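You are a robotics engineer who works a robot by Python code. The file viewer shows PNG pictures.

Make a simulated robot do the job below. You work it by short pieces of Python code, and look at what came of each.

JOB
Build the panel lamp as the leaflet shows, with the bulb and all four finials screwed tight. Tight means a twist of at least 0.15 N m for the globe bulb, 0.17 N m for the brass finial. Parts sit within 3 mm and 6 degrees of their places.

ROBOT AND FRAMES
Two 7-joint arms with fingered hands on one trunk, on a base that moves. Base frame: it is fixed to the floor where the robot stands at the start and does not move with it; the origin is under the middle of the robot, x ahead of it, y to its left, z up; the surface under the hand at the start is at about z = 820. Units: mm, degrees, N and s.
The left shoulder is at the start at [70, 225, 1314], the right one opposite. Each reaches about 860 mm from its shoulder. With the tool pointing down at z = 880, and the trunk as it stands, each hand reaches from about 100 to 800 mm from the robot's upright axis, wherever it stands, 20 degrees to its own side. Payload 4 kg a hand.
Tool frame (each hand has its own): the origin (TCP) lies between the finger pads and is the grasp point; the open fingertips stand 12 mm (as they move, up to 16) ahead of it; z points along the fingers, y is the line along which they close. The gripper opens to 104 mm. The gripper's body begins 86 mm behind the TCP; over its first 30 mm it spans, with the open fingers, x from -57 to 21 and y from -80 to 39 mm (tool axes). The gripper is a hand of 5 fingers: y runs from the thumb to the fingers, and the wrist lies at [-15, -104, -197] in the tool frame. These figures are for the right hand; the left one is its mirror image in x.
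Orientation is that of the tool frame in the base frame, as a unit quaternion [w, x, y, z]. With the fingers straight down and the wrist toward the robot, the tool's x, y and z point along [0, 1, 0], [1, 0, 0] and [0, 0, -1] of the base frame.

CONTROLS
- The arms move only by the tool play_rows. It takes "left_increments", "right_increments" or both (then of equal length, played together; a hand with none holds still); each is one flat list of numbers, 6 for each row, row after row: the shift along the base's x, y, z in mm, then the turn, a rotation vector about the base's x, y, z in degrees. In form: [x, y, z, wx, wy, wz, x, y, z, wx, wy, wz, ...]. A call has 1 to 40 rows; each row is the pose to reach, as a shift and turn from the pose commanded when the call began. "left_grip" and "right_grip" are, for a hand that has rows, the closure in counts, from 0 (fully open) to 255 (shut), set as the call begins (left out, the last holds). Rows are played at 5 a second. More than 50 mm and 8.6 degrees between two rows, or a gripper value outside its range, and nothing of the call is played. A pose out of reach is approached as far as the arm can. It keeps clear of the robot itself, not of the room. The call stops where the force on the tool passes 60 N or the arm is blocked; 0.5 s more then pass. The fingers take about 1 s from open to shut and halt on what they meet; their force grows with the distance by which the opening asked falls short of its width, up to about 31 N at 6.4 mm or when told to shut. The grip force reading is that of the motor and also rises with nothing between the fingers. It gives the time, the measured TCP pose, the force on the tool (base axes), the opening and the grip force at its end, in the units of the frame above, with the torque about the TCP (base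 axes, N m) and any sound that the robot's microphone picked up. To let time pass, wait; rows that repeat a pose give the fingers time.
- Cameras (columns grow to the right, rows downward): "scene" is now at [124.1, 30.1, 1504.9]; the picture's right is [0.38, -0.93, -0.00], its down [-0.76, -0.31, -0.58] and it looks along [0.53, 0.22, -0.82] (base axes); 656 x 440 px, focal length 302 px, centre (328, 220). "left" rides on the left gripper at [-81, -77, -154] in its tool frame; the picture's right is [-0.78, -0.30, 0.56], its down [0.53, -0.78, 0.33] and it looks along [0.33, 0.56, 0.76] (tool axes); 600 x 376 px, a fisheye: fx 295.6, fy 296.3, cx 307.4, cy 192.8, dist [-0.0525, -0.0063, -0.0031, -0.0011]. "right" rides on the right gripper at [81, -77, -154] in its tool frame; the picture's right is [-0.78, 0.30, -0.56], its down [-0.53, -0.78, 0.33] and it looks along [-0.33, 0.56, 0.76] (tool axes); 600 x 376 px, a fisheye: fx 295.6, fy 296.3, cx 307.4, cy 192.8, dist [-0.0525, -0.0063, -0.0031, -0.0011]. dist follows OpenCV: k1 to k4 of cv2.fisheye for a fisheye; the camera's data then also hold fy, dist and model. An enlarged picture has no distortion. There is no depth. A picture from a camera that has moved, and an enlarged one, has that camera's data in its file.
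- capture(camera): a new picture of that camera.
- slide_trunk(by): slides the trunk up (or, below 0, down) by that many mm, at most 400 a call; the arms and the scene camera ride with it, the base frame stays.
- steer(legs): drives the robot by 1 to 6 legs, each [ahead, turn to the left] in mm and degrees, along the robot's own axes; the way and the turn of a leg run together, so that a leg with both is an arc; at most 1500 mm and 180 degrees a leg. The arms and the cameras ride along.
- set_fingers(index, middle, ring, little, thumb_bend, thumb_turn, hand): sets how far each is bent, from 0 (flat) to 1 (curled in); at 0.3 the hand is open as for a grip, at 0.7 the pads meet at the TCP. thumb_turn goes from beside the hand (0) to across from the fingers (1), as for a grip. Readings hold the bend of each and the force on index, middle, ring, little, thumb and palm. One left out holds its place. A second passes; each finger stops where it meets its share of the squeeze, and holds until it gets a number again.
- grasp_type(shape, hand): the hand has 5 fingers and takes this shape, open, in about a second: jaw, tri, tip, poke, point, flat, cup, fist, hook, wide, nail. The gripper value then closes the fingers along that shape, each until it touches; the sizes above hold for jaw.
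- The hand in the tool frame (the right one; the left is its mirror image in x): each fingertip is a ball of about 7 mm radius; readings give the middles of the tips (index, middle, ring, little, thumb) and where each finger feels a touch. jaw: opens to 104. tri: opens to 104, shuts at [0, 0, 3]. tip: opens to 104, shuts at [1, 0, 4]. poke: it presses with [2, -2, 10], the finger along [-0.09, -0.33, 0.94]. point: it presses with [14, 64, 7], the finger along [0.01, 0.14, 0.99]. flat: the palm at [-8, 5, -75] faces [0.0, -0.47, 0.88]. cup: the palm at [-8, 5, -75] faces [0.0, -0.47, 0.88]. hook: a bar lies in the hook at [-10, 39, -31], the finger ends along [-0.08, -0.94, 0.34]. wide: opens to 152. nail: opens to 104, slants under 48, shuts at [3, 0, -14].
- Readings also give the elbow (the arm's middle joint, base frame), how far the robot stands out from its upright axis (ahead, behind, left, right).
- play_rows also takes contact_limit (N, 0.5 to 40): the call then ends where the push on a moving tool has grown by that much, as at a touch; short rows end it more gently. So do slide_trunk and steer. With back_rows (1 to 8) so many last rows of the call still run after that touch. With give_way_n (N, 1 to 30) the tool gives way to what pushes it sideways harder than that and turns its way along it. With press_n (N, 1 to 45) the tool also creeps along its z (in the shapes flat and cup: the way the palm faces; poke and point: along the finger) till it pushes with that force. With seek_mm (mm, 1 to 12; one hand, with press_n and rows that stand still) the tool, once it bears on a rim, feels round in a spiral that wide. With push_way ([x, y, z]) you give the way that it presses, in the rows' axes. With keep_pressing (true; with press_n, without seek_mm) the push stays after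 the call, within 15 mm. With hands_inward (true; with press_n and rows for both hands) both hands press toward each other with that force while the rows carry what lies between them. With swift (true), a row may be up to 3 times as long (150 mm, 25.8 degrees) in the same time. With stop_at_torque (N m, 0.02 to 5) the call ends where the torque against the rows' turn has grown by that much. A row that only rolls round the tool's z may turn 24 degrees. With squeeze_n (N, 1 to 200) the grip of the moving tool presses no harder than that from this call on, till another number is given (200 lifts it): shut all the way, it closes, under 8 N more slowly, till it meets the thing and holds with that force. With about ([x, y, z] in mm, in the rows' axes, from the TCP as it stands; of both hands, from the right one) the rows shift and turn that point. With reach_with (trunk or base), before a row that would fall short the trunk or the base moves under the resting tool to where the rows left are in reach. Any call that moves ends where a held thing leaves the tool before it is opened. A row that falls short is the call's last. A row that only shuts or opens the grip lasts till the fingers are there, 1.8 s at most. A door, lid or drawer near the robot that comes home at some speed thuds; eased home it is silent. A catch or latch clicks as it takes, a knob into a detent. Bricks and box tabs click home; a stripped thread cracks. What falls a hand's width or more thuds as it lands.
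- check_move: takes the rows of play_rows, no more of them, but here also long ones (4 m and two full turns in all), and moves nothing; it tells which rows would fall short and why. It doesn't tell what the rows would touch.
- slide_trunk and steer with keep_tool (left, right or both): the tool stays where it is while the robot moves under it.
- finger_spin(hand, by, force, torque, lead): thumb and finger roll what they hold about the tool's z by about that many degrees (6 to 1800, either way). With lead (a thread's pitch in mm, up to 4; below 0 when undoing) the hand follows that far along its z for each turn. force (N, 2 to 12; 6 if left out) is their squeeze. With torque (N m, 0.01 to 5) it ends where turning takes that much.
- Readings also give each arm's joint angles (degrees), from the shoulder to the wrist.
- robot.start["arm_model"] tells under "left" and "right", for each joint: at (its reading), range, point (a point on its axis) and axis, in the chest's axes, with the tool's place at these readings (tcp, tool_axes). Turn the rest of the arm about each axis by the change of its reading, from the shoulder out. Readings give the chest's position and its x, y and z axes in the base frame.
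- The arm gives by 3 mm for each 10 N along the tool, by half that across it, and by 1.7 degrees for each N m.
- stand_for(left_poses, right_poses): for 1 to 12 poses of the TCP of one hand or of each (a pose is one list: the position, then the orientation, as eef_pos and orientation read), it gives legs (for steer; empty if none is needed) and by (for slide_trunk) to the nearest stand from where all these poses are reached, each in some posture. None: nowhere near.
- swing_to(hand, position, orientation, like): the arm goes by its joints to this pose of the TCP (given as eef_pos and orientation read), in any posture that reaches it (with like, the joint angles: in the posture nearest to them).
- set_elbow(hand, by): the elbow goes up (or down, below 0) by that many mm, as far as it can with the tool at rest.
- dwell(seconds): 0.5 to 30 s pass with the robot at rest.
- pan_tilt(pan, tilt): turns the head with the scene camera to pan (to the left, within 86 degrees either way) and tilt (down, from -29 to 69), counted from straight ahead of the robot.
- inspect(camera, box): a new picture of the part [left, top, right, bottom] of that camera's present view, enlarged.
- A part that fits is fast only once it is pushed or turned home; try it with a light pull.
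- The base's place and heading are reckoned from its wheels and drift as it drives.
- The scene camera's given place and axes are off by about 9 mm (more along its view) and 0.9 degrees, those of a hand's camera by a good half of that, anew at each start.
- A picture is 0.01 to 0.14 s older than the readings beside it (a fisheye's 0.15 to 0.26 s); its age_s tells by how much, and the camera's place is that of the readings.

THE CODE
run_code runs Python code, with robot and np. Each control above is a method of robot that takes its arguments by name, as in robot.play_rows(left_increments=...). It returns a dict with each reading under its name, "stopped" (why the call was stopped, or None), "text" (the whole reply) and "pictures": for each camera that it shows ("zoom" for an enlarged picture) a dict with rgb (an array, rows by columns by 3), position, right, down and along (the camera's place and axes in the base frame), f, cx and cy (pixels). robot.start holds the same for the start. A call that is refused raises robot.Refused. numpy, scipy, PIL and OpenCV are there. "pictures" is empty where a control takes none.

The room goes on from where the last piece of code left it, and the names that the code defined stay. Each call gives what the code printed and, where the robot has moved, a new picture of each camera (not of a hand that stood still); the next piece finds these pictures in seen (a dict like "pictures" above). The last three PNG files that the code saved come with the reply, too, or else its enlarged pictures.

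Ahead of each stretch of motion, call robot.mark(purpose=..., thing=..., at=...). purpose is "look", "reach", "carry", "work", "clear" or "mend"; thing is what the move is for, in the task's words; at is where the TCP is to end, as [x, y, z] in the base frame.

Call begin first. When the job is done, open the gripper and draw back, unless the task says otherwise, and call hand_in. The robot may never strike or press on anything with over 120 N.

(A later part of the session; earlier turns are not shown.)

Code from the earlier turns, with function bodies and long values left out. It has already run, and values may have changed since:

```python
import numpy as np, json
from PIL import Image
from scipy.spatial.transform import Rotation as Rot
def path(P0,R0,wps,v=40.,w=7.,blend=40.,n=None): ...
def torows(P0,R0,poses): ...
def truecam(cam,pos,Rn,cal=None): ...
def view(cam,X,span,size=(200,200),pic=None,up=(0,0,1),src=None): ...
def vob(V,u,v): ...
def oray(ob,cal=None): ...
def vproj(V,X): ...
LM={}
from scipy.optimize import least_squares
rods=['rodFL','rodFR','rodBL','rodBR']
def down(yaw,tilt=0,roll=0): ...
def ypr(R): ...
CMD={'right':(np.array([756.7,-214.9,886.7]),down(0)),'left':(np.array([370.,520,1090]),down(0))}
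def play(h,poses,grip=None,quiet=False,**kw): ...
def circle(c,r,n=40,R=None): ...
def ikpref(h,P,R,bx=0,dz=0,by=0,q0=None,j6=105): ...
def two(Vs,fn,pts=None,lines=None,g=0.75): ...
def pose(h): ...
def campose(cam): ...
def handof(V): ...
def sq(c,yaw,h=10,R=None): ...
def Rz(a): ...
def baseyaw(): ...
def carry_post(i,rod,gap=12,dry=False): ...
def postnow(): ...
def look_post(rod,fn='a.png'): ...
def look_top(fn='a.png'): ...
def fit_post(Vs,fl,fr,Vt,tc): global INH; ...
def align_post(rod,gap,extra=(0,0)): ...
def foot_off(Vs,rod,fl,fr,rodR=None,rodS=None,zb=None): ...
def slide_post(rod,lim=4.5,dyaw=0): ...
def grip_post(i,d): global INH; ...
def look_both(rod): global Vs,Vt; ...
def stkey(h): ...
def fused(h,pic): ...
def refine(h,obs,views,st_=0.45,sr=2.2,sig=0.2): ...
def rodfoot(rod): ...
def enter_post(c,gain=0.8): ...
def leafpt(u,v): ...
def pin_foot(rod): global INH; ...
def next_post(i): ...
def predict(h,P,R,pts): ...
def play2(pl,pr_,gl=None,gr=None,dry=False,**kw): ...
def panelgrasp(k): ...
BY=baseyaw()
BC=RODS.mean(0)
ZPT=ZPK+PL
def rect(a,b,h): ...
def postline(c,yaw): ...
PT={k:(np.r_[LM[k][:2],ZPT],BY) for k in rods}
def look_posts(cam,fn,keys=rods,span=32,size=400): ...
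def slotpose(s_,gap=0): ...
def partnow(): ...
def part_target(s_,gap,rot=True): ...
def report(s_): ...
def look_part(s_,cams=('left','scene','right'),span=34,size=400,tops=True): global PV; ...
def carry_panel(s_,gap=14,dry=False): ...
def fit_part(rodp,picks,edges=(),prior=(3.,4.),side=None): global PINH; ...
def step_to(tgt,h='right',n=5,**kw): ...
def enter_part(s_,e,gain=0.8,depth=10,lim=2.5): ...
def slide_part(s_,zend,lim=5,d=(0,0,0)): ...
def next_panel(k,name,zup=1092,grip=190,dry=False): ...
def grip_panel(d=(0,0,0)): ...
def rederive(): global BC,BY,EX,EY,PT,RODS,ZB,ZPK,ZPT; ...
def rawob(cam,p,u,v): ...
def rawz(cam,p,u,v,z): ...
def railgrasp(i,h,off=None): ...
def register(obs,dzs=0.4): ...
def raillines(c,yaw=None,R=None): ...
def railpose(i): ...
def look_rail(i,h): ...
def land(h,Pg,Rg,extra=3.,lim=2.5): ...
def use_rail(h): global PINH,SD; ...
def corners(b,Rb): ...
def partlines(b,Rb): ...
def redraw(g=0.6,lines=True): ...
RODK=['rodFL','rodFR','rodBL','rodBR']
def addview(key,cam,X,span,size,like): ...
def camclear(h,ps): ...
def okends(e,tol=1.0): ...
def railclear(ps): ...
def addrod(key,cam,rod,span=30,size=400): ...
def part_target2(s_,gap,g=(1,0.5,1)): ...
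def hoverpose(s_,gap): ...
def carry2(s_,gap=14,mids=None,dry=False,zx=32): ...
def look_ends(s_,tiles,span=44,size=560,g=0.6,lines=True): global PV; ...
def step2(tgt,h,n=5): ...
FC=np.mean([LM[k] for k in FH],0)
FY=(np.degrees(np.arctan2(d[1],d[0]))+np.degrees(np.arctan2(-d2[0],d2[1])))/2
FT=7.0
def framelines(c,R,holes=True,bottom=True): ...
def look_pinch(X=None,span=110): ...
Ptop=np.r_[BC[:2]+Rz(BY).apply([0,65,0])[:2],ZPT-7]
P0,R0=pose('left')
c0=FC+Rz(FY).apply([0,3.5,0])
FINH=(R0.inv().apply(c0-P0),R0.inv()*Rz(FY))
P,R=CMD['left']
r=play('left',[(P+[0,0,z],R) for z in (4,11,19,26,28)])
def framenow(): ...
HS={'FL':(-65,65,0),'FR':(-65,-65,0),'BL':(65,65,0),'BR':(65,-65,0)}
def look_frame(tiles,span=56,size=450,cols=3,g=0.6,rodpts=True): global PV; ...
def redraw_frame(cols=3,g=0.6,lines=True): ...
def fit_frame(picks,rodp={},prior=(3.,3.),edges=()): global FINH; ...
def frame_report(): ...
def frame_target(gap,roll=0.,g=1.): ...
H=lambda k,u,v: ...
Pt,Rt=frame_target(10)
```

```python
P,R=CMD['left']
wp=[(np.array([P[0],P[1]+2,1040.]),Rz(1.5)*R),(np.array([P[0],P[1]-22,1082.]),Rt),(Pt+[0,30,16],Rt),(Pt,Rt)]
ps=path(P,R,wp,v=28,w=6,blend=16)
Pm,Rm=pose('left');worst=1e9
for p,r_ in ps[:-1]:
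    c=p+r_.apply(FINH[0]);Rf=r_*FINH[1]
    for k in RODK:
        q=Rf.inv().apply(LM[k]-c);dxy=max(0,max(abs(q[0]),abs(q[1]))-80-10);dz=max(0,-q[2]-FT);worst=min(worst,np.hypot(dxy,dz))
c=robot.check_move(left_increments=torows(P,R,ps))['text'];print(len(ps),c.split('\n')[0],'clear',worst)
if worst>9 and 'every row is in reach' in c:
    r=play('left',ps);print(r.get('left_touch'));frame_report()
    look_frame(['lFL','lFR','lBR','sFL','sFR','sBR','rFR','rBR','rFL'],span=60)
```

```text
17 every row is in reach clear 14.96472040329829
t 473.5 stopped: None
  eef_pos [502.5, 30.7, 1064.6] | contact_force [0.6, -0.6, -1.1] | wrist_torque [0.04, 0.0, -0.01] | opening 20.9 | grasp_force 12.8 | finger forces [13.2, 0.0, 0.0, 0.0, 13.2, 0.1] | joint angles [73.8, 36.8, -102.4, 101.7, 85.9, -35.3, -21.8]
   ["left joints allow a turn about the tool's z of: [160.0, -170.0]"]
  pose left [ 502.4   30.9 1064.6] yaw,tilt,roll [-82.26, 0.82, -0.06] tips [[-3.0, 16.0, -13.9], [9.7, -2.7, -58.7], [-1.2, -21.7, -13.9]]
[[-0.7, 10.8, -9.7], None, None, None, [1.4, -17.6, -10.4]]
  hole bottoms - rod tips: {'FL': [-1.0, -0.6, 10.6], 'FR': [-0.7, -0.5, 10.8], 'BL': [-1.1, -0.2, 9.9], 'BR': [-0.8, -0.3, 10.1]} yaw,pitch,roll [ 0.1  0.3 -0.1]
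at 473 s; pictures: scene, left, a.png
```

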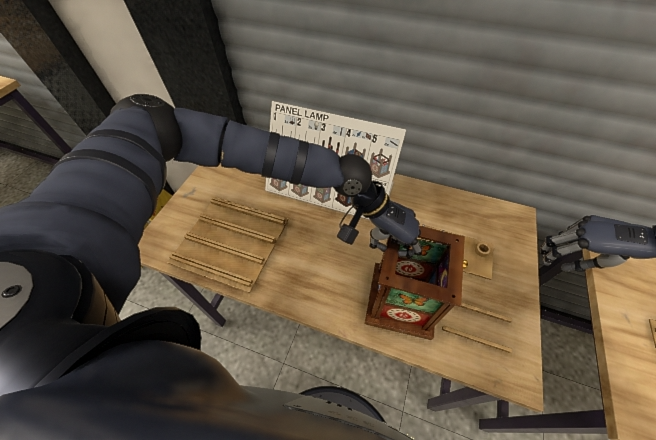

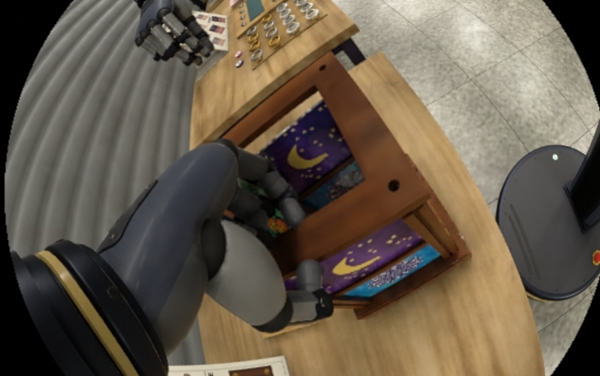

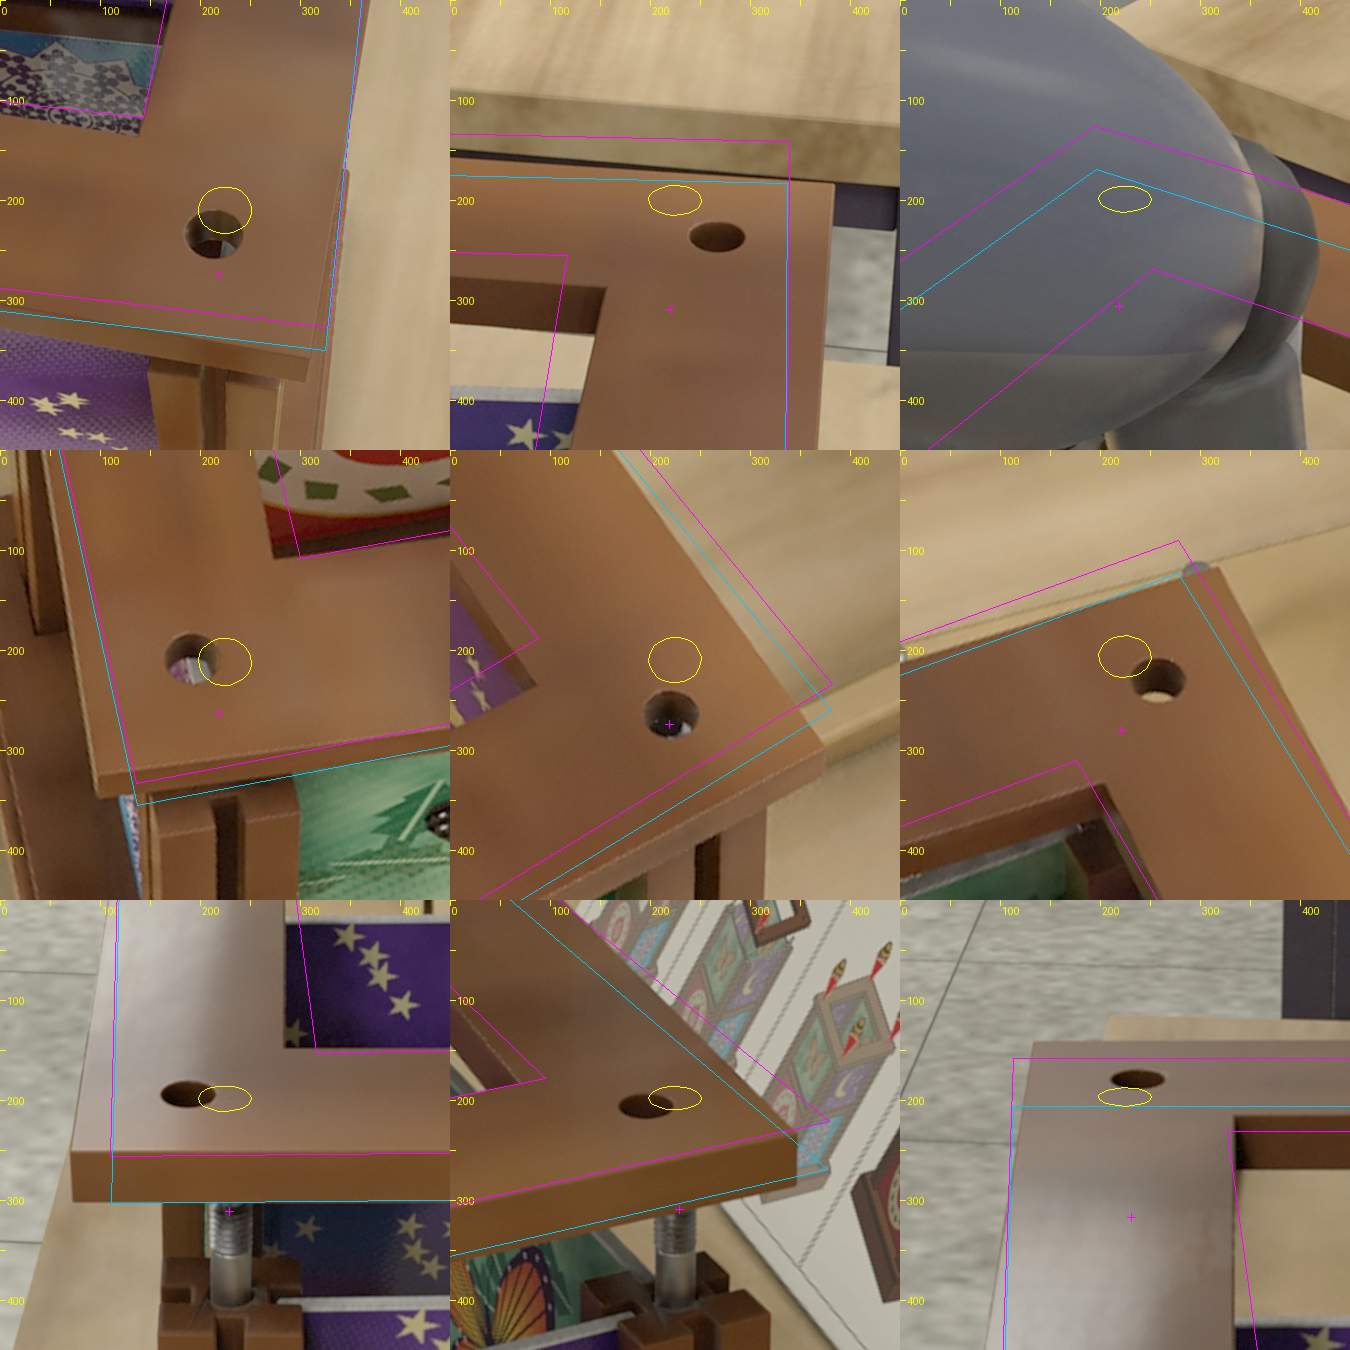

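```python
FT=7.8
for k in RODK: LM['pt'+k[3:]]=np.r_[LM[k][:2],ZPT]
def postcorner(k,sx,sy): return LM['pt'+k]+Rz(BY).apply([10*sx,10*sy,0])
def addpt(key,cam,name,span=30,size=400,X=None):
    if X is not None: LM[name]=np.array(X)
    V=view(cam,LM[name],span,(size,size));V['rod']=name;PV[key]=V;return V
Vs=[addpt('r1','right','ptFR'),addpt('r2','right','ptBR'),addpt('s1','scene','pcs',X=LM['ptFL']+Rz(BY).apply([-10,0,0])),addpt('l1','left','pcl',X=LM['ptFL']+Rz(BY).apply([0,10,-12]))]
two(Vs,'b.png',lines=[postline(*PT[k]) for k in rods]+[circle(LM['pt'+k],3.0) for k in ('FR','BR')] if False else [postline(*PT[k]) for k in rods],pts=[LM['ptFR'],LM['ptBR']],g=0.55)
```

```text
at 473 s; pictures: b.png
```

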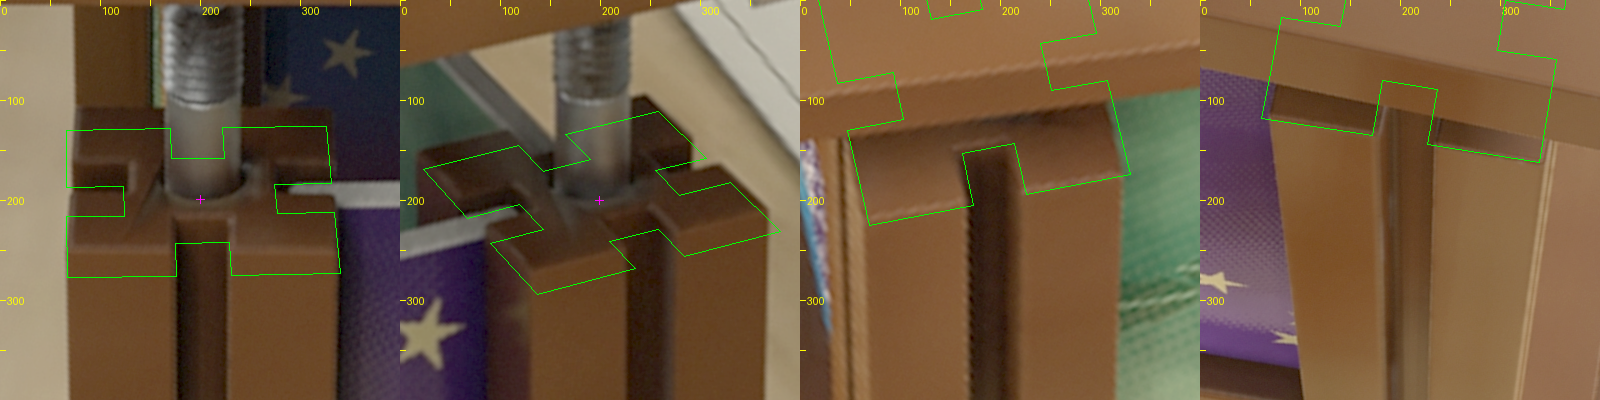

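```python
pk=[H('lFL',215,234),H('lFR',268,237),H('sFL',192,209),H('sFR',221,264),H('sBR',259,229),H('rFR',188,194),H('rBR',196,206),H('rFL',238,178),
 ('rFR',71,251,(-80,-80,0)),('rFR',72,302,(-80,-80,-FT)),('rBR',347,228,(80,-80,0)),('lFL',309,359,(-80,80,0))]
e=fit_frame(pk,{'r1':(203,177),'r2':(193,181),'s1':(197,200),'l1':(206,198)})
for k in ('r1','r2','s1','l1'): PV.pop(k)
redraw_frame()
```

```text
refine left [ 0.4  0.3 -0.   0.1 -0.1 -0.2] cost 0.2
refine right [ 0.1 -1.4 -0.6 -1.6 -1.4  0.7] cost 3.1
scene shift [-0.  -0.2  0. ]
moved [ 1.   0.4  1.1  1.3 -1.2 -2.9] res [0.26, 0.41, 0.19, 0.03, 0.1, 0.05, 0.32, 0.02, 0.34, 0.09, 0.4, 0.14]
  hole bottoms - rod tips: {'FL': [0.7, 3.3, 9.3], 'FR': [-5.6, 3.5, 6.8], 'BL': [0.3, -3.0, 11.6], 'BR': [-5.9, -2.8, 9.3]} yaw,pitch,roll [-2.8 -1.   1. ]
at 473 s; pictures: a.png
```

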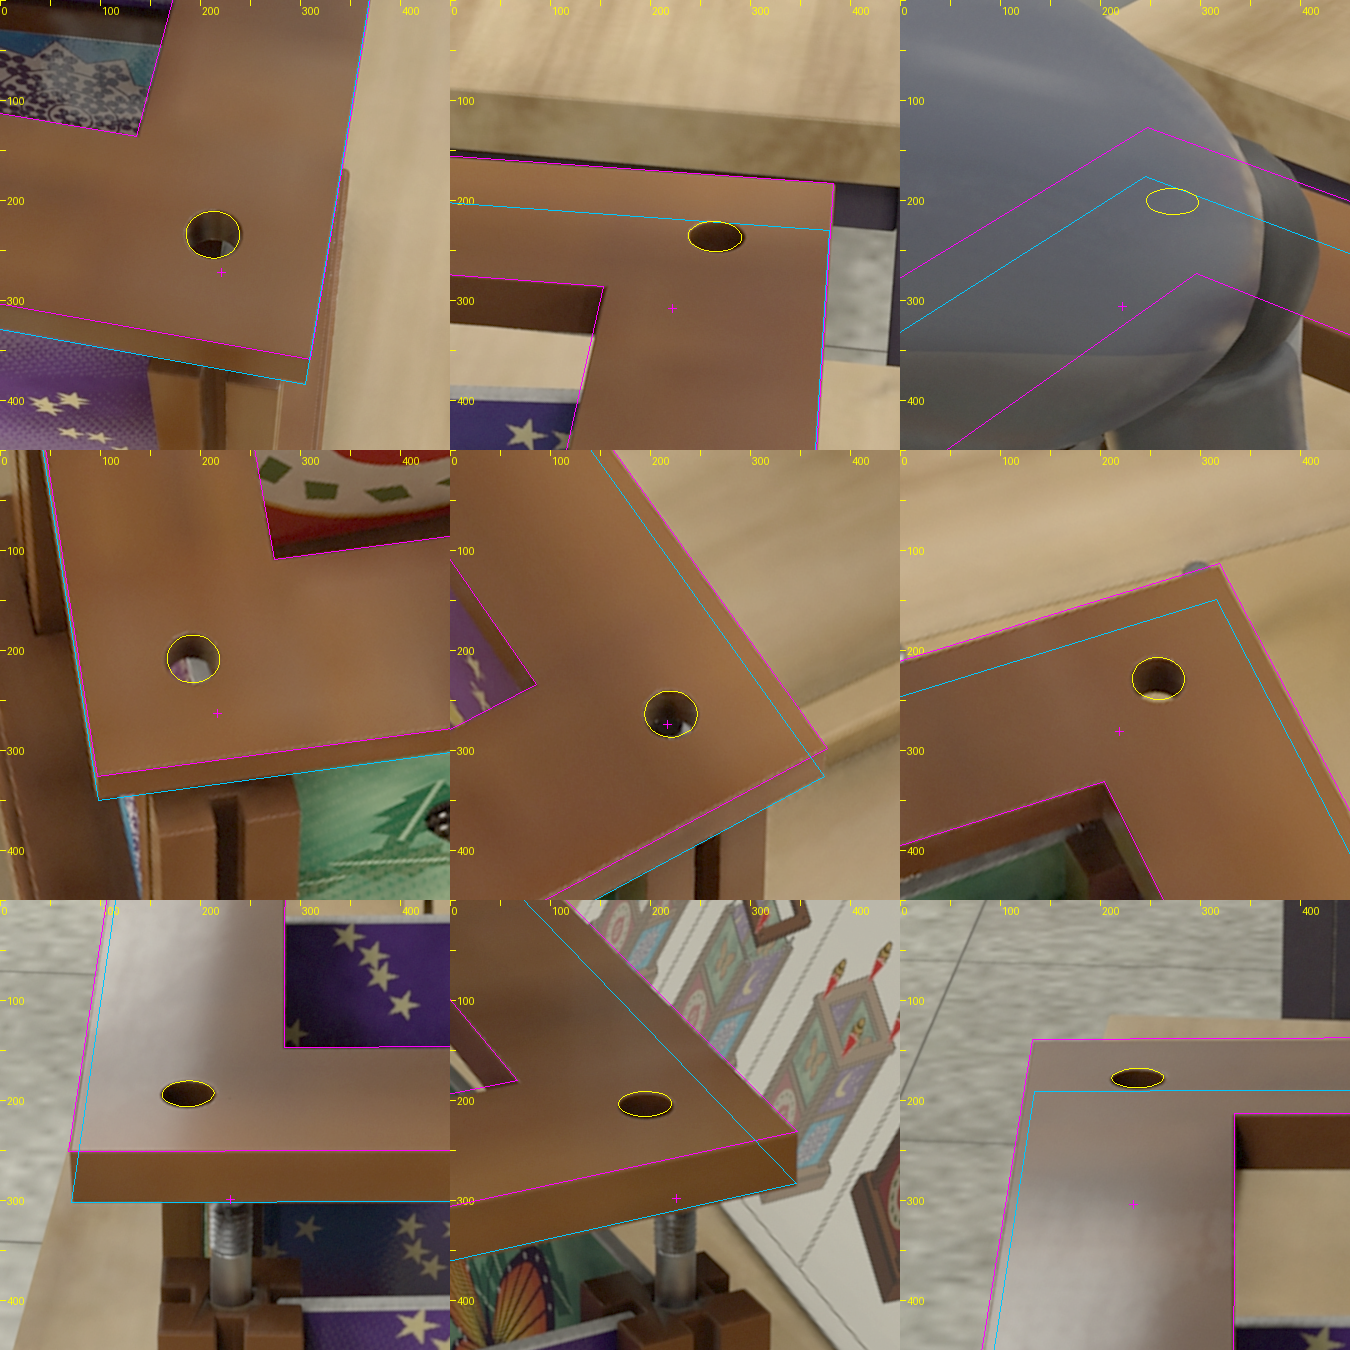

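```python
r=step2(frame_target(3.5,roll=-0.5),'left');frame_report()
def look_frame2(span=50):
    look_frame(['lFL','lFR','sFL','sFR','sBR','rFR'],span=span)
    Vs=[addpt('r1','right','ptFR'),addpt('r2','right','ptBR'),addpt('s1','scene','pcs'),addpt('l1','left','pcl')]
    two(Vs,'b.png',lines=[postline(*PT[k]) for k in rods],pts=[LM['ptFR'],LM['ptBR']],g=0.55)
look_frame2()
```

```text
t 474.7 stopped: None
  eef_pos [502.0, 30.3, 1057.6] | contact_force [0.1, -0.3, -0.8] | wrist_torque [0.04, 0.04, 0.01] | opening 20.9 | grasp_force 13.6 | finger forces [13.3, 0.0, 0.0, 0.1, 13.2, 0.0] | joint angles [73.0, 37.5, -103.5, 101.6, 85.1, -31.8, -19.5]
   ["left joints allow a turn about the tool's z of: [160.0, 0.0]"]
  pose left [ 502.8   31.  1056.7] yaw,tilt,roll [-79.42, 2.55, -0.94] tips [[-3.0, 16.0, -13.9], [9.7, -2.7, -58.7], [-1.2, -21.7, -13.9]]
  hole bottoms - rod tips: {'FL': [0.6, -0.1, 2.4], 'FR': [0.8, 0.0, 4.0], 'BL': [0.5, 0.1, 2.9], 'BR': [0.6, 0.1, 4.5]} yaw,pitch,roll [ 0.1 -0.2 -0.7]
at 475 s; pictures: scene, left, a.png, b.png
```

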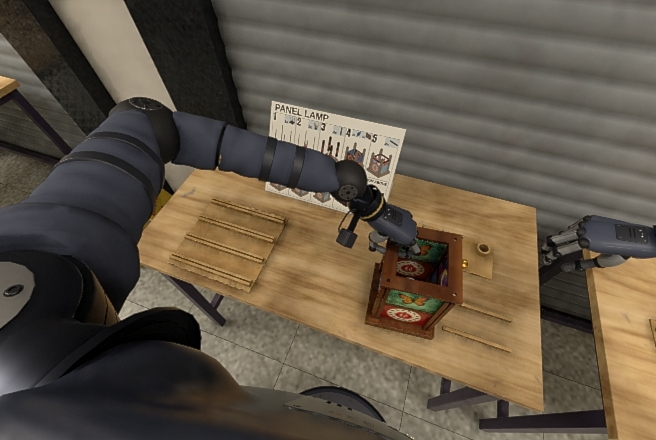

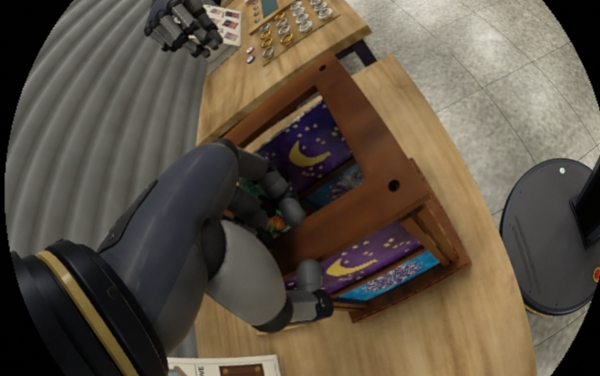

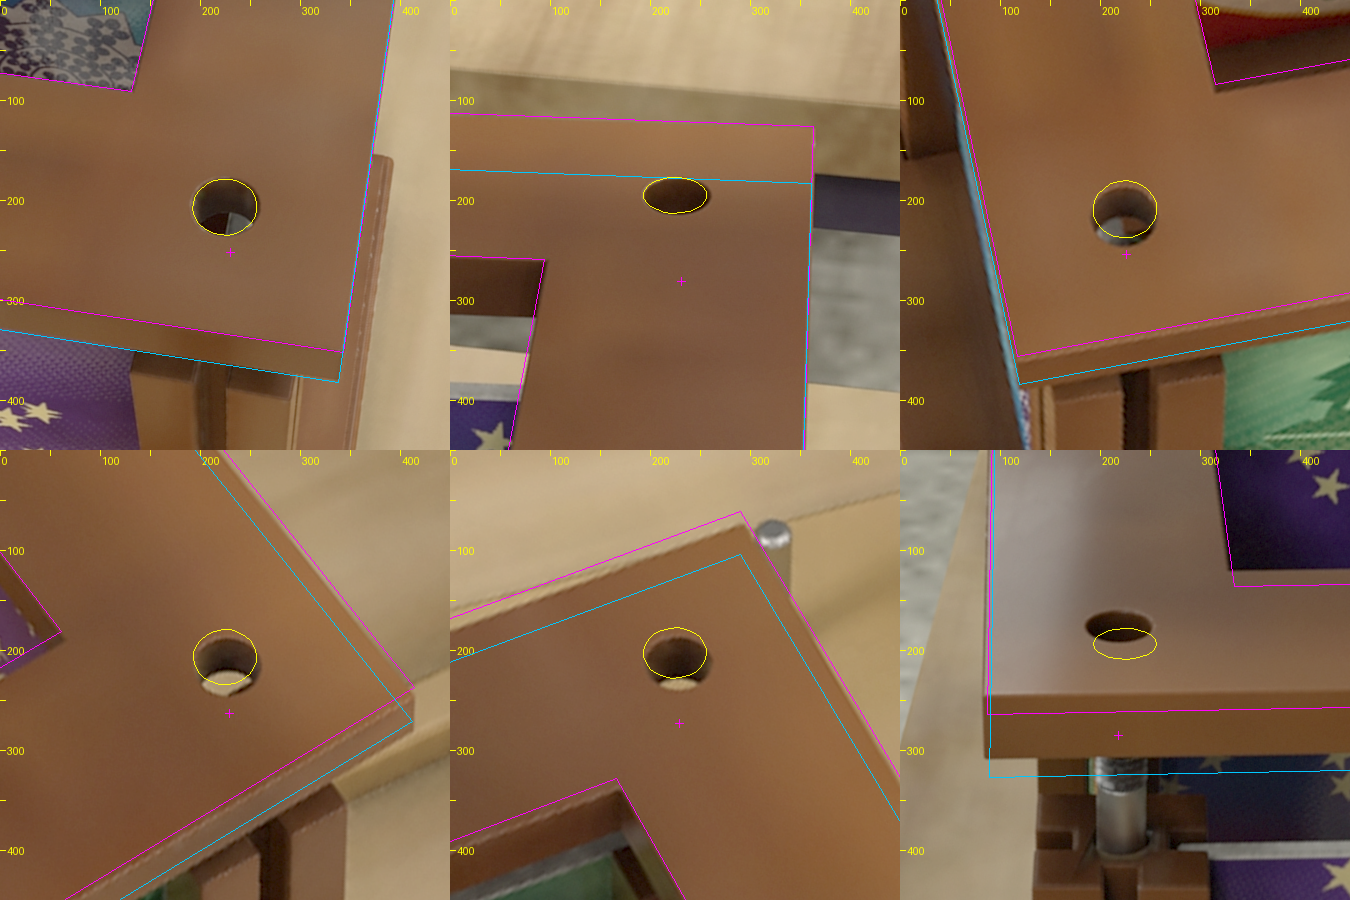

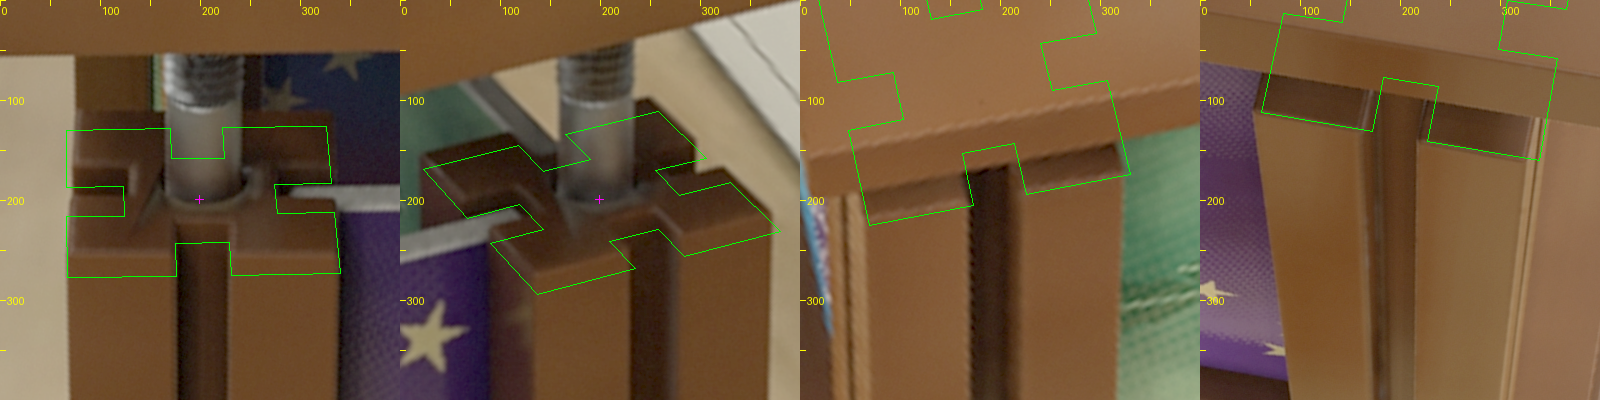

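```python
pk=[H('lFL',225,207),H('lFR',227,196),H('sFL',224,216),H('sFR',227,217),H('sBR',229,214),H('rFR',219,177),
 ('rFR',85,246,(-80,-80,0)),('rFR',85,309,(-80,-80,-FT)),('sBR',294,74,(80,-80,0)),('lFL',343,351,(-80,80,0))]
e=fit_frame(pk,{'r1':(204,181),'r2':(197,185),'s1':(198,200),'l1':(191,199)},prior=(1.5,1.))
```

```text
refine left [-0.6 -0.1 -0.  -0.   0.1  0.1] cost 0.5
refine right [-0.  -1.  -0.5 -1.2 -1.5  1. ] cost 1.9
scene shift [-0.  -0.1  0. ]
moved [-0.   0.1 -0.3 -0.1  0.6 -0.1] res [0.06, 0.26, 0.31, 0.45, 0.13, 0.14, 0.38, 0.26, 0.08, 0.24]
  hole bottoms - rod tips: {'FL': [-0.1, 0.1, 2.8], 'FR': [-0.2, 0.2, 4.3], 'BL': [-0.3, 0.0, 1.9], 'BR': [-0.4, 0.0, 3.5]} yaw,pitch,roll [-0.1  0.4 -0.7]
at 475 s; pictures: none, as the robot has not moved
```

```python
P,R=CMD['left']
ps=[(P+[0.15*min(1,z/3),0,-z],R) for z in (1.2,2.5,3.8,5.1,6.5,8,10,12)]
r=play('left',ps,contact_limit=2.5);frame_report()
look_frame(['lFL','lFR','sFL','sFR','sBR','rFR','rFL','rBR','rBL'],span=50)
```

```text
t 476.6 stopped: None
  eef_pos [501.4, 30.7, 1044.4] | contact_force [0.0, 0.9, -0.5] | wrist_torque [0.07, 0.0, 0.0] | opening 20.9 | grasp_force 13.4 | finger forces [13.2, 0.0, 0.0, 0.2, 13.2, 0.0] | joint angles [71.7, 36.9, -103.6, 100.2, 84.8, -31.0, -20.4]
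   ["left joints allow a turn about the tool's z of: [160.0, 0.0]"]
  pose left [ 501.6   30.8 1044.3] yaw,tilt,roll [-79.44, 2.56, -0.99] tips [[-3.0, 16.0, -13.9], [9.7, -2.7, -58.7], [-1.2, -21.7, -13.9]]
  hole bottoms - rod tips: {'FL': [-0.6, 0.2, -9.6], 'FR': [-0.8, 0.3, -8.0], 'BL': [-0.8, 0.1, -10.5], 'BR': [-1.0, 0.1, -8.9]} yaw,pitch,roll [-0.1  0.4 -0.7]
at 477 s; pictures: scene, left, a.png
```

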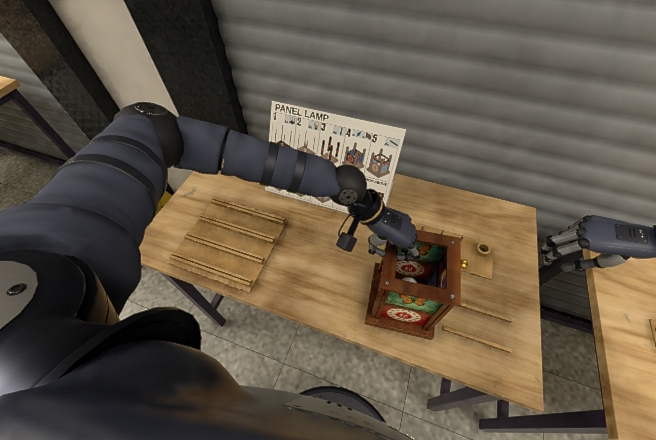

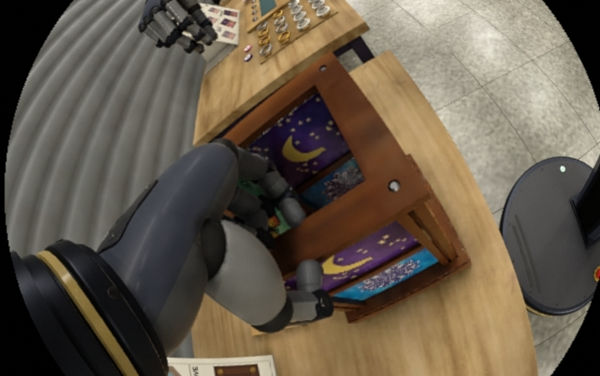

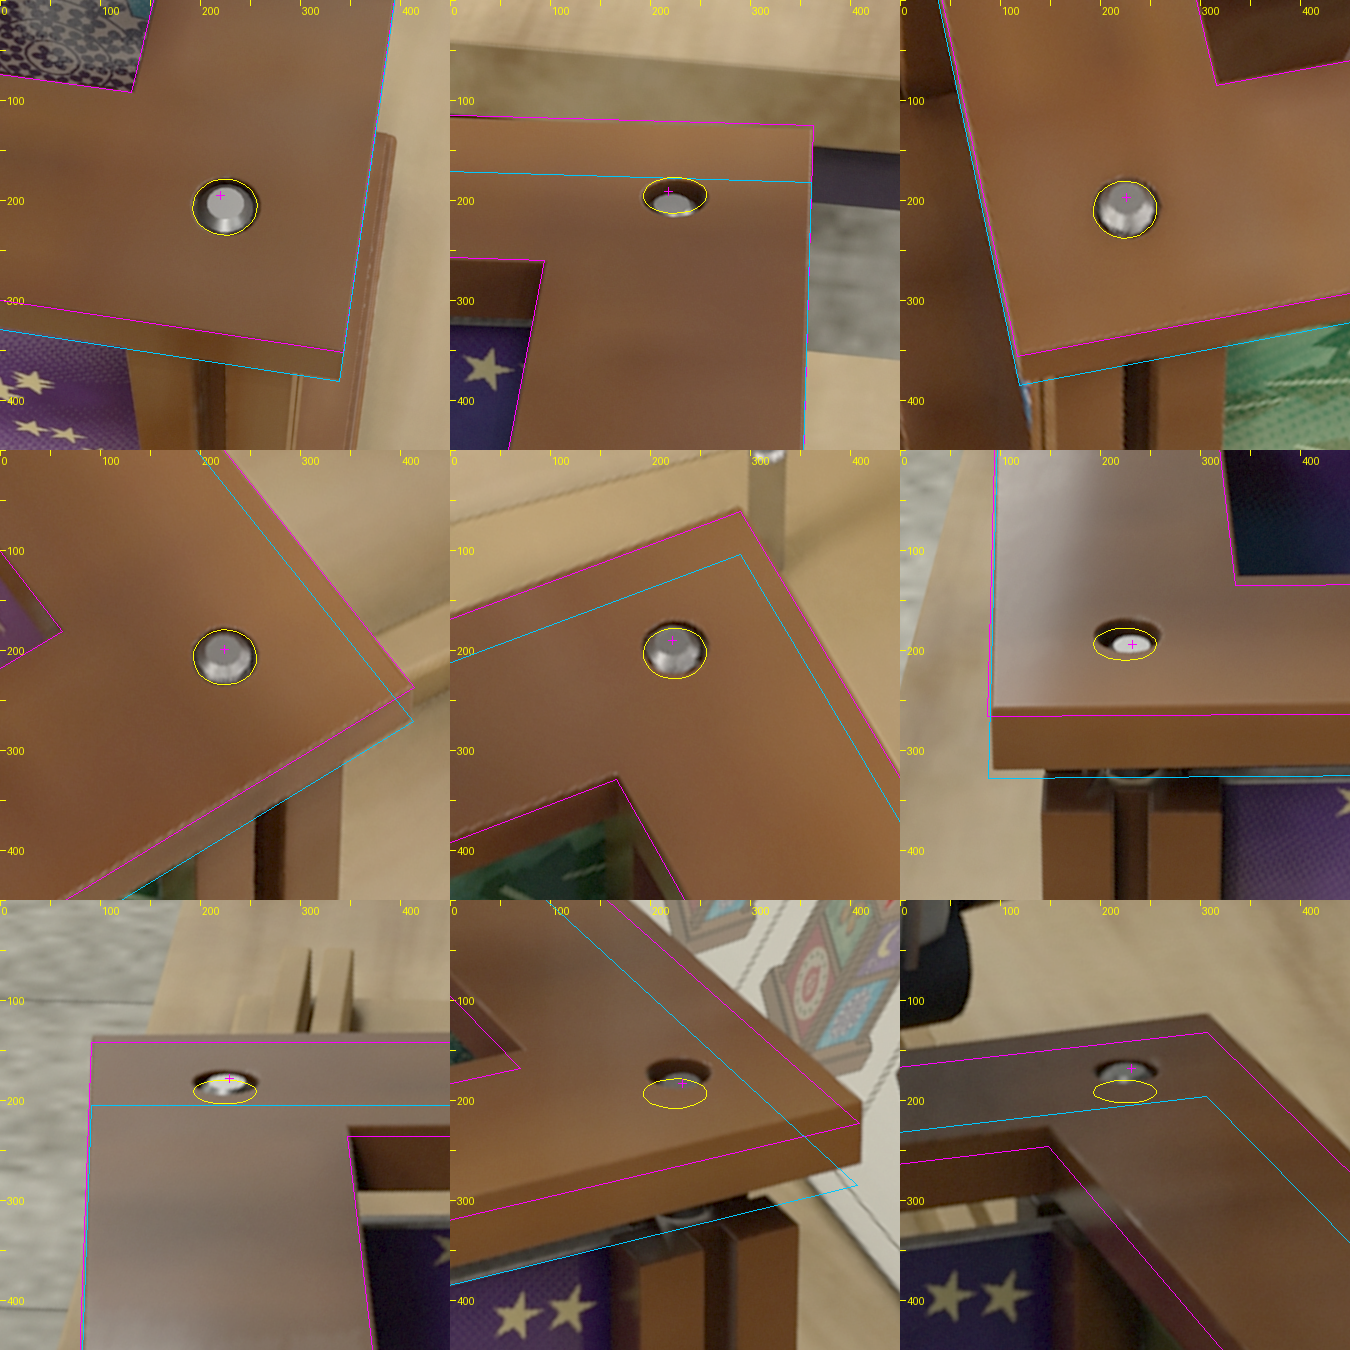

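```python
P,R=CMD['left']
ps=[(P+[0.3*min(1,z/3),0,-z],R) for z in (2,4,6,7.5,9,10.5)]
r=play('left',ps,contact_limit=3);frame_report()
look_frame(['lFL','sFR','sBR','rFR','rBR','rBL'],span=50)
```

```text
t 478.2 stopped: stopped in row 5 (left hand): the force on the tool changed by as much as was asked; the commanded pose now lies on the row's line, as far along as the tool got
  eef_pos [502.1, 30.6, 1039.6] | contact_force [0.0, -0.6, 1.2] | wrist_torque [0.09, -0.01, -0.05] | opening 20.4 | grasp_force 12.8 | finger forces [13.5, 0.0, 0.1, 0.0, 13.7, 0.0] | joint angles [71.0, 36.6, -103.6, 99.4, 84.9, -30.7, -21.2]
   ["left joints allow a turn about the tool's z of: [160.0, 0.0]", "stopped in row 5 (left hand): the force on the tool changed by as much as was asked; the commanded pose now lies on the row's line, as far along as the tool got"]
  pose left [ 501.9   31.2 1039.5] yaw,tilt,roll [-79.5, 2.49, -1.04] tips [[-4.5, 15.8, -13.1], [9.7, -2.7, -58.7], [-1.3, -22.0, -13.8]]
  hole bottoms - rod tips: {'FL': [-0.2, 0.7, -14.3], 'FR': [-0.6, 0.8, -12.9], 'BL': [-0.4, 0.4, -15.3], 'BR': [-0.7, 0.4, -13.9]} yaw,pitch,roll [-0.1  0.5 -0.6]
at 478 s; pictures: scene, left, a.png
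```

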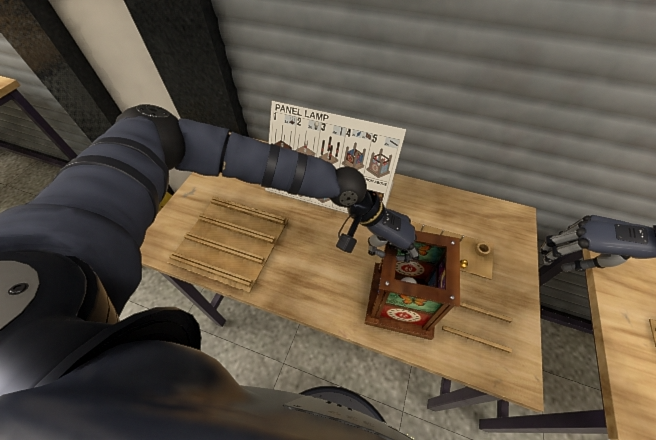

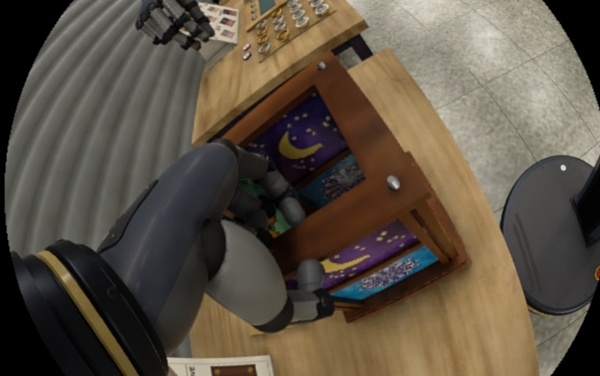

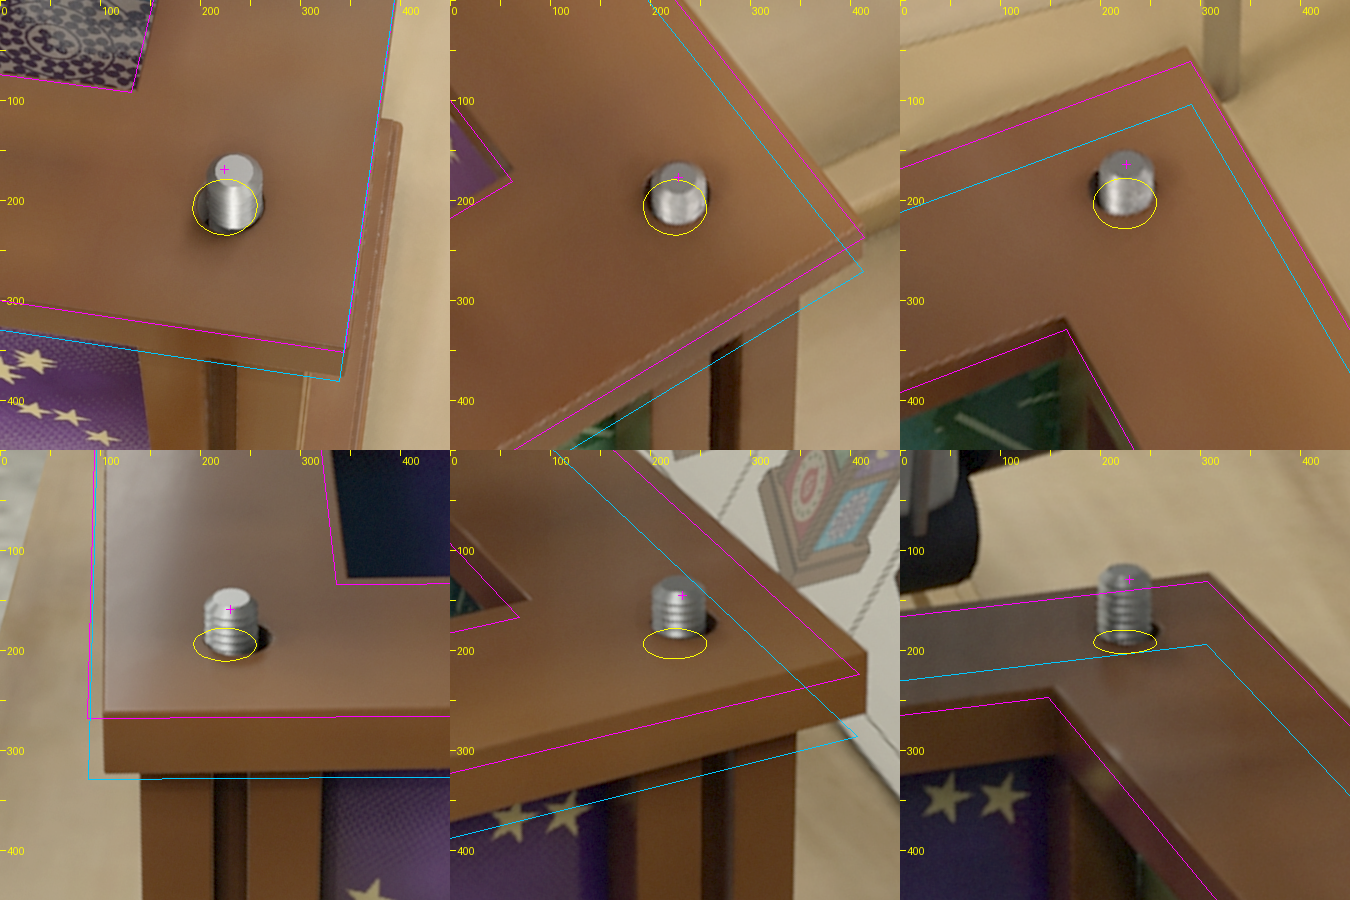

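```python
P,R=CMD['left'];Po,Ro=np.array([410,240,1105.]),down(-80,15)
wp=[(P+[0,0,48],R),(np.array([470,130,1100.]),down(-80,7)),(Po,Ro)]
ps=[(P,R)]*3+path(P,R,wp,v=34,w=7,blend=16)
c=robot.check_move(left_increments=torows(P,R,ps))['text'];print(len(ps),c.split('\n')[0])
print(predict('left',Po+[177,0,0],Ro,[LM[k] for k in RODK]))
for bx in (200,224):
  print('bx',bx)
  for n,X,ys in [('fin3',LM['fin3'],(60,)),('fin2',LM['fin2'],(75,)),('fin1',LM['fin1'],(92,110)),('fin0',LM['fin0'],(115,))]:
    for y in ys:
        q=ikpref('right',np.r_[X[:2],840],down(y),bx,128);print('  ',n,y,q[0].round(0),round(q[1],1))
  for k in RODK:
    for y in (80,100,115):
        q=ikpref('right',np.r_[LM[k][:2],1090],down(y),bx,128);print('  ',k,y,q[0].round(0),round(q[1],1))
```

```text
13 every row is in reach
(array([ 487.4,  338.6, 1233.5]), array([[431.,  50.],
       [391.,  28.],
       [345., 109.],
       [325.,  73.]]))
bx 200
   fin3 60 [ 15.  22. -29.  68.  61. -49. -61.] 0.0
   fin2 75 [ 24.  12. -28.  53.  60. -58. -77.] 0.0
   fin1 92 [ 30.   4. -29.  44.  58. -65. -91.] 0.0
   fin1 110 [  39.   -2.  -24.   25.   54.  -72. -113.] 0.0
   fin0 115 [  48.   -9.  -57.    8.   86.  -64. -117.] 2.9
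   rodFL 80 [ 18.  27. -64. 138.  32. -81.  -0.] 0.0
   rodFL 100 [ 21.  25. -60. 133.  49. -83. -21.] 0.0
   rodFL 115 [ 23.  22. -58. 128.  59. -88. -36.] 0.0
   rodFR 80 [  1.  49. -36. 143.  54. -71. -21.] 0.8
   rodFR 100 [  4.  41. -31. 138.  66. -84. -43.] 0.0
   rodFR 115 [  9.  38. -33. 133.  72. -93. -55.] 0.0
   rodBL 80 [ 26.  18. -51. 117.  45. -81. -15.] 0.0
   rodBL 100 [ 28.  14. -48. 110.  58. -87. -37.] 0.0
   rodBL 115 [ 30.  11. -46. 104.  64. -95. -52.] 0.0
   rodBR 80 [ 17.  31. -31. 121.  60. -83. -31.] 0.0
   rodBR 100 [ 21.  27. -30. 114.  68. -93. -51.] 0.0
   rodBR 115 [  25.   24.  -31.  108.   72. -102.  -64.] 0.0
bx 224
   fin3 60 [ 11.  25. -31.  73.  61. -47. -57.] 0.0
   fin2 75 [ 20.  15. -30.  61.  61. -57. -73.] 0.0
   fin1 92 [ 25.   8. -32.  53.  60. -64. -86.] 0.0
   fin1 110 [  32.    3.  -30.   40.   57.  -74. -106.] 0.0
   fin0 115 [  36.   -5.  -30.   31.   54.  -72. -108.] 0.0
   rodFL 80 [ 16.  28. -67. 141.  28. -81.   2.] 0.0
   rodFL 100 [ 20.  26. -64. 136.  46. -82. -18.] 0.0
   rodFL 115 [ 22.  23. -61. 132.  57. -87. -33.] 0.0
   rodFR 80 [  4.  54. -41. 143.  56. -65. -19.] 13.3
   rodFR 100 [  1.  44. -33. 141.  64. -82. -41.] 0.0
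   rodFR 115 [  6.  40. -34. 137.  71. -91. -53.] 0.0
   rodBL 80 [ 25.  19. -53. 121.  44. -81. -12.] 0.0
   rodBL 100 [ 27.  16. -50. 115.  57. -87. -34.] 0.0
   rodBL 115 [ 29.  12. -48. 109.  63. -94. -49.] 0.0
   rodBR 80 [ 15.  34. -32. 126.  59. -82. -29.] 0.0
   rodBR 100 [ 19.  29. -31. 119.  68. -92. -49.] 0.0
   rodBR 115 [  22.   26.  -32.  113.   73. -100.  -61.] 0.0
at 478 s; pictures: scene
```

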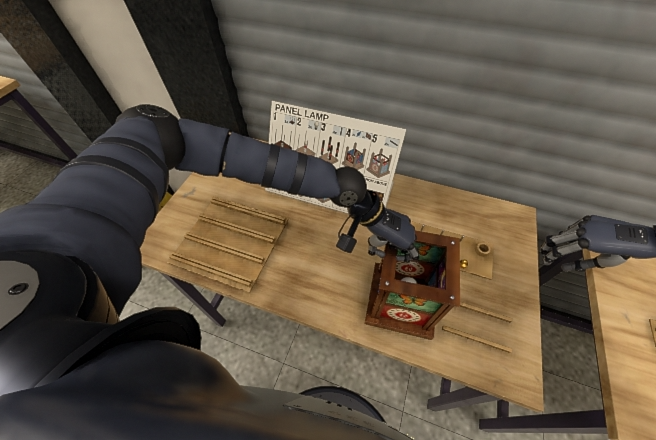

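```python
for bx,dz in ((160,30),(175,60),(190,128)):
  print('bx',bx,dz)
  for n,X,ys in [('fin3',LM['fin3'],(60,)),('fin1',LM['fin1'],(92,)),('fin0',LM['fin0'],(115,))]:
    for y in ys:
        q=ikpref('right',np.r_[X[:2],838],down(y),bx,dz);print('  ',n,y,q[0].round(0),round(q[1],1))
  for k in RODK:
    for y in (70,90,110):
        q=ikpref('right',np.r_[LM[k][:2],1075],down(y),bx,dz);print('  ',k,y,q[0].round(0),round(q[1],1),q[2].round(0))
```

```text
bx 160 30
   fin3 60 [ 20.  25. -27.  79.  58. -61. -49.] 0.0
   fin1 92 [ 34.   8. -30.  56.  58. -75. -79.] 0.0
   fin0 115 [  45.   -5.  -28.   34.   54.  -83. -102.] 0.0
   rodFL 70 [ 27.  18. -54. 142.  38. -99.  11.] 0.0 [ 383. -310. 1064.]
   rodFL 90 [ 29.  18. -50. 137.  54. -96.  -8.] 0.0 [ 394. -312. 1070.]
   rodFL 110 [  30.   15.  -47.  130.   66. -101.  -26.] 0.0 [ 404. -294. 1072.]
   rodFR 70 [ 14.  36. -23. 143.  64. -94.  -9.] 15.1 [ 312. -412. 1084.]
   rodFR 90 [ 15.  34. -22. 141.  72. -98. -26.] 0.0 [ 320. -402. 1080.]
   rodFR 110 [  21.   31.  -25.  134.   81. -105.  -41.] 0.0 [ 349. -388. 1082.]
   rodBL 70 [ 34.  11. -43. 119.  45. -94.  -4.] 0.0 [ 425. -276. 1082.]
   rodBL 90 [ 36.   9. -40. 112.  57. -96. -25.] 0.0 [ 435. -266. 1088.]
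   rodBL 110 [  38.    5.  -38.  103.   66. -104.  -44.] 0.0 [ 447. -243. 1095.]
   rodBR 70 [ 27.  26. -26. 123.  59. -95. -18.] 0.0 [ 384. -360. 1085.]
   rodBR 90 [  31.   22.  -24.  115.   69. -102.  -37.] 0.0 [ 402. -343. 1088.]
   rodBR 110 [  37.   23.  -30.  107.   79. -105.  -53.] 0.0 [ 430. -346. 1110.]
bx 175 60
   fin3 60 [ 18.  25. -28.  77.  59. -57. -52.] 0.0
   fin1 92 [ 32.   7. -30.  54.  59. -72. -82.] 0.0
   fin0 115 [  43.   -5.  -29.   32.   54.  -79. -104.] 0.0
   rodFL 70 [ 22.  21. -58. 143.  32. -93.  11.] 0.0 [ 374. -328. 1088.]
   rodFL 90 [ 25.  21. -54. 137.  49. -91.  -9.] 0.0 [ 388. -330. 1095.]
   rodFL 110 [ 27.  18. -51. 131.  63. -96. -28.] 0.0 [ 401. -312. 1096.]
   rodFR 70 [ 11.  45. -30. 143.  61. -81.  -9.] 16.7 [ 306. -450. 1139.]
   rodFR 90 [  9.  38. -24. 142.  68. -92. -29.] 0.0 [ 305. -420. 1114.]
   rodFR 110 [  15.   33.  -26.  135.   77. -101.  -45.] 0.0 [ 334. -397. 1106.]
   rodBL 70 [ 31.  14. -47. 120.  42. -89.  -4.] 0.0 [ 422. -291. 1103.]
   rodBL 90 [ 33.  12. -44. 113.  56. -92. -25.] 0.0 [ 433. -280. 1108.]
   rodBL 110 [  35.    8.  -41.  105.   65. -100.  -45.] 0.0 [ 446. -257. 1113.]
   rodBR 70 [ 23.  29. -28. 124.  57. -89. -18.] 0.0 [ 375. -374. 1109.]
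   rodBR 90 [ 26.  25. -26. 116.  67. -97. -38.] 0.0 [ 394. -356. 1110.]
   rodBR 110 [  31.   22.  -28.  109.   75. -105.  -55.] 0.0 [ 419. -341. 1118.]
bx 190 128
   fin3 60 [ 16.  21. -28.  65.  61. -50. -63.] 0.0
   fin1 92 [ 32.   2. -26.  38.  57. -64. -94.] 0.0
   fin0 115 [  48.   -9.  -60.    8.   89.  -63. -118.] 8.6
   rodFL 70 [ 15.  27. -65. 137.  23. -79.   8.] 0.0 [ 346. -360. 1153.]
   rodFL 90 [ 19.  27. -61. 133.  42. -78. -14.] 0.0 [ 368. -360. 1160.]
   rodFL 110 [ 22.  24. -58. 127.  56. -84. -35.] 0.0 [ 384. -342. 1159.]
   rodFR 70 [ -3.  48. -36. 142.  44. -68. -12.] 0.0 [ 266. -463. 1213.]
   rodFR 90 [  1.  44. -32. 137.  60. -77. -36.] 0.0 [ 283. -446. 1197.]
   rodFR 110 [  7.  39. -33. 131.  70. -89. -54.] 0.0 [ 310. -422. 1181.]
   rodBL 70 [ 25.  18. -53. 117.  38. -78.  -6.] 0.0 [ 405. -315. 1159.]
   rodBL 90 [ 27.  16. -49. 111.  52. -82. -29.] 0.0 [ 418. -303. 1162.]
   rodBL 110 [ 29.  12. -46. 103.  62. -91. -50.] 0.0 [ 432. -278. 1165.]
   rodBR 70 [ 16.  33. -34. 121.  53. -77. -22.] 0.0 [ 353. -395. 1174.]
   rodBR 90 [ 19.  29. -31. 114.  64. -86. -44.] 0.0 [ 373. -375. 1170.]
   rodBR 110 [ 24.  24. -31. 107.  70. -97. -62.] 0.0 [ 398. -351. 1169.]
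at 478 s; pictures: none, as the robot has not moved
```

```python
P,R=CMD['left'];Po,Ro=np.array([432,240,1105.]),down(-80,15)
wp=[(P+[0,0,48],R),(np.array([475,130,1100.]),down(-80,7)),(Po,Ro)]
ps=[(P,R)]*3+path(P,R,wp,v=34,w=7,blend=16)
c=robot.check_move(left_increments=torows(P,R,ps))['text'];print(len(ps),c.split('\n')[0])
robot.mark(purpose='clear',thing='top frame',at=Po.tolist())
r=play('left',ps,grip=148)
Vs=[view('right',LM[k]-[0,0,10],50,(450,450)) for k in RODK]
c0=np.r_[BC[:2],ZPT+FT]
two(Vs,'a.png',lines=framelines(c0,Rz(BY)),pts=[LM[k] for k in RODK],g=0.6)
Vs=[view('left',LM[k]-[0,0,10],50,(450,450)) for k in RODK]
two(Vs,'b.png',lines=framelines(c0,Rz(BY)),pts=[LM[k] for k in RODK],g=0.6)
```

```text
13 every row is in reach
t 482.0 stopped: None
  eef_pos [433.3, 240.0, 1104.5] | contact_force [-0.2, -0.9, -0.2] | wrist_torque [-0.01, 0.02, 0.02] | opening 43.8 | grasp_force 0.1 | finger forces [0.0, 0.0, 0.0, 0.1, 0.0, 0.1] | joint angles [58.6, 79.7, -88.5, 113.0, 131.2, -38.3, -82.3]
   ["left joints allow a turn about the tool's z of: [160.0, -20.0]"]
  pose left [ 432.6  239.8 1104.6] yaw,tilt,roll [-79.88, 15.03, 0.31] tips [[-2.0, 29.2, -14.4], [8.8, -3.9, -47.3], [-1.0, -29.8, -14.5]]
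at 482 s; pictures: scene, left, a.png, b.png
```

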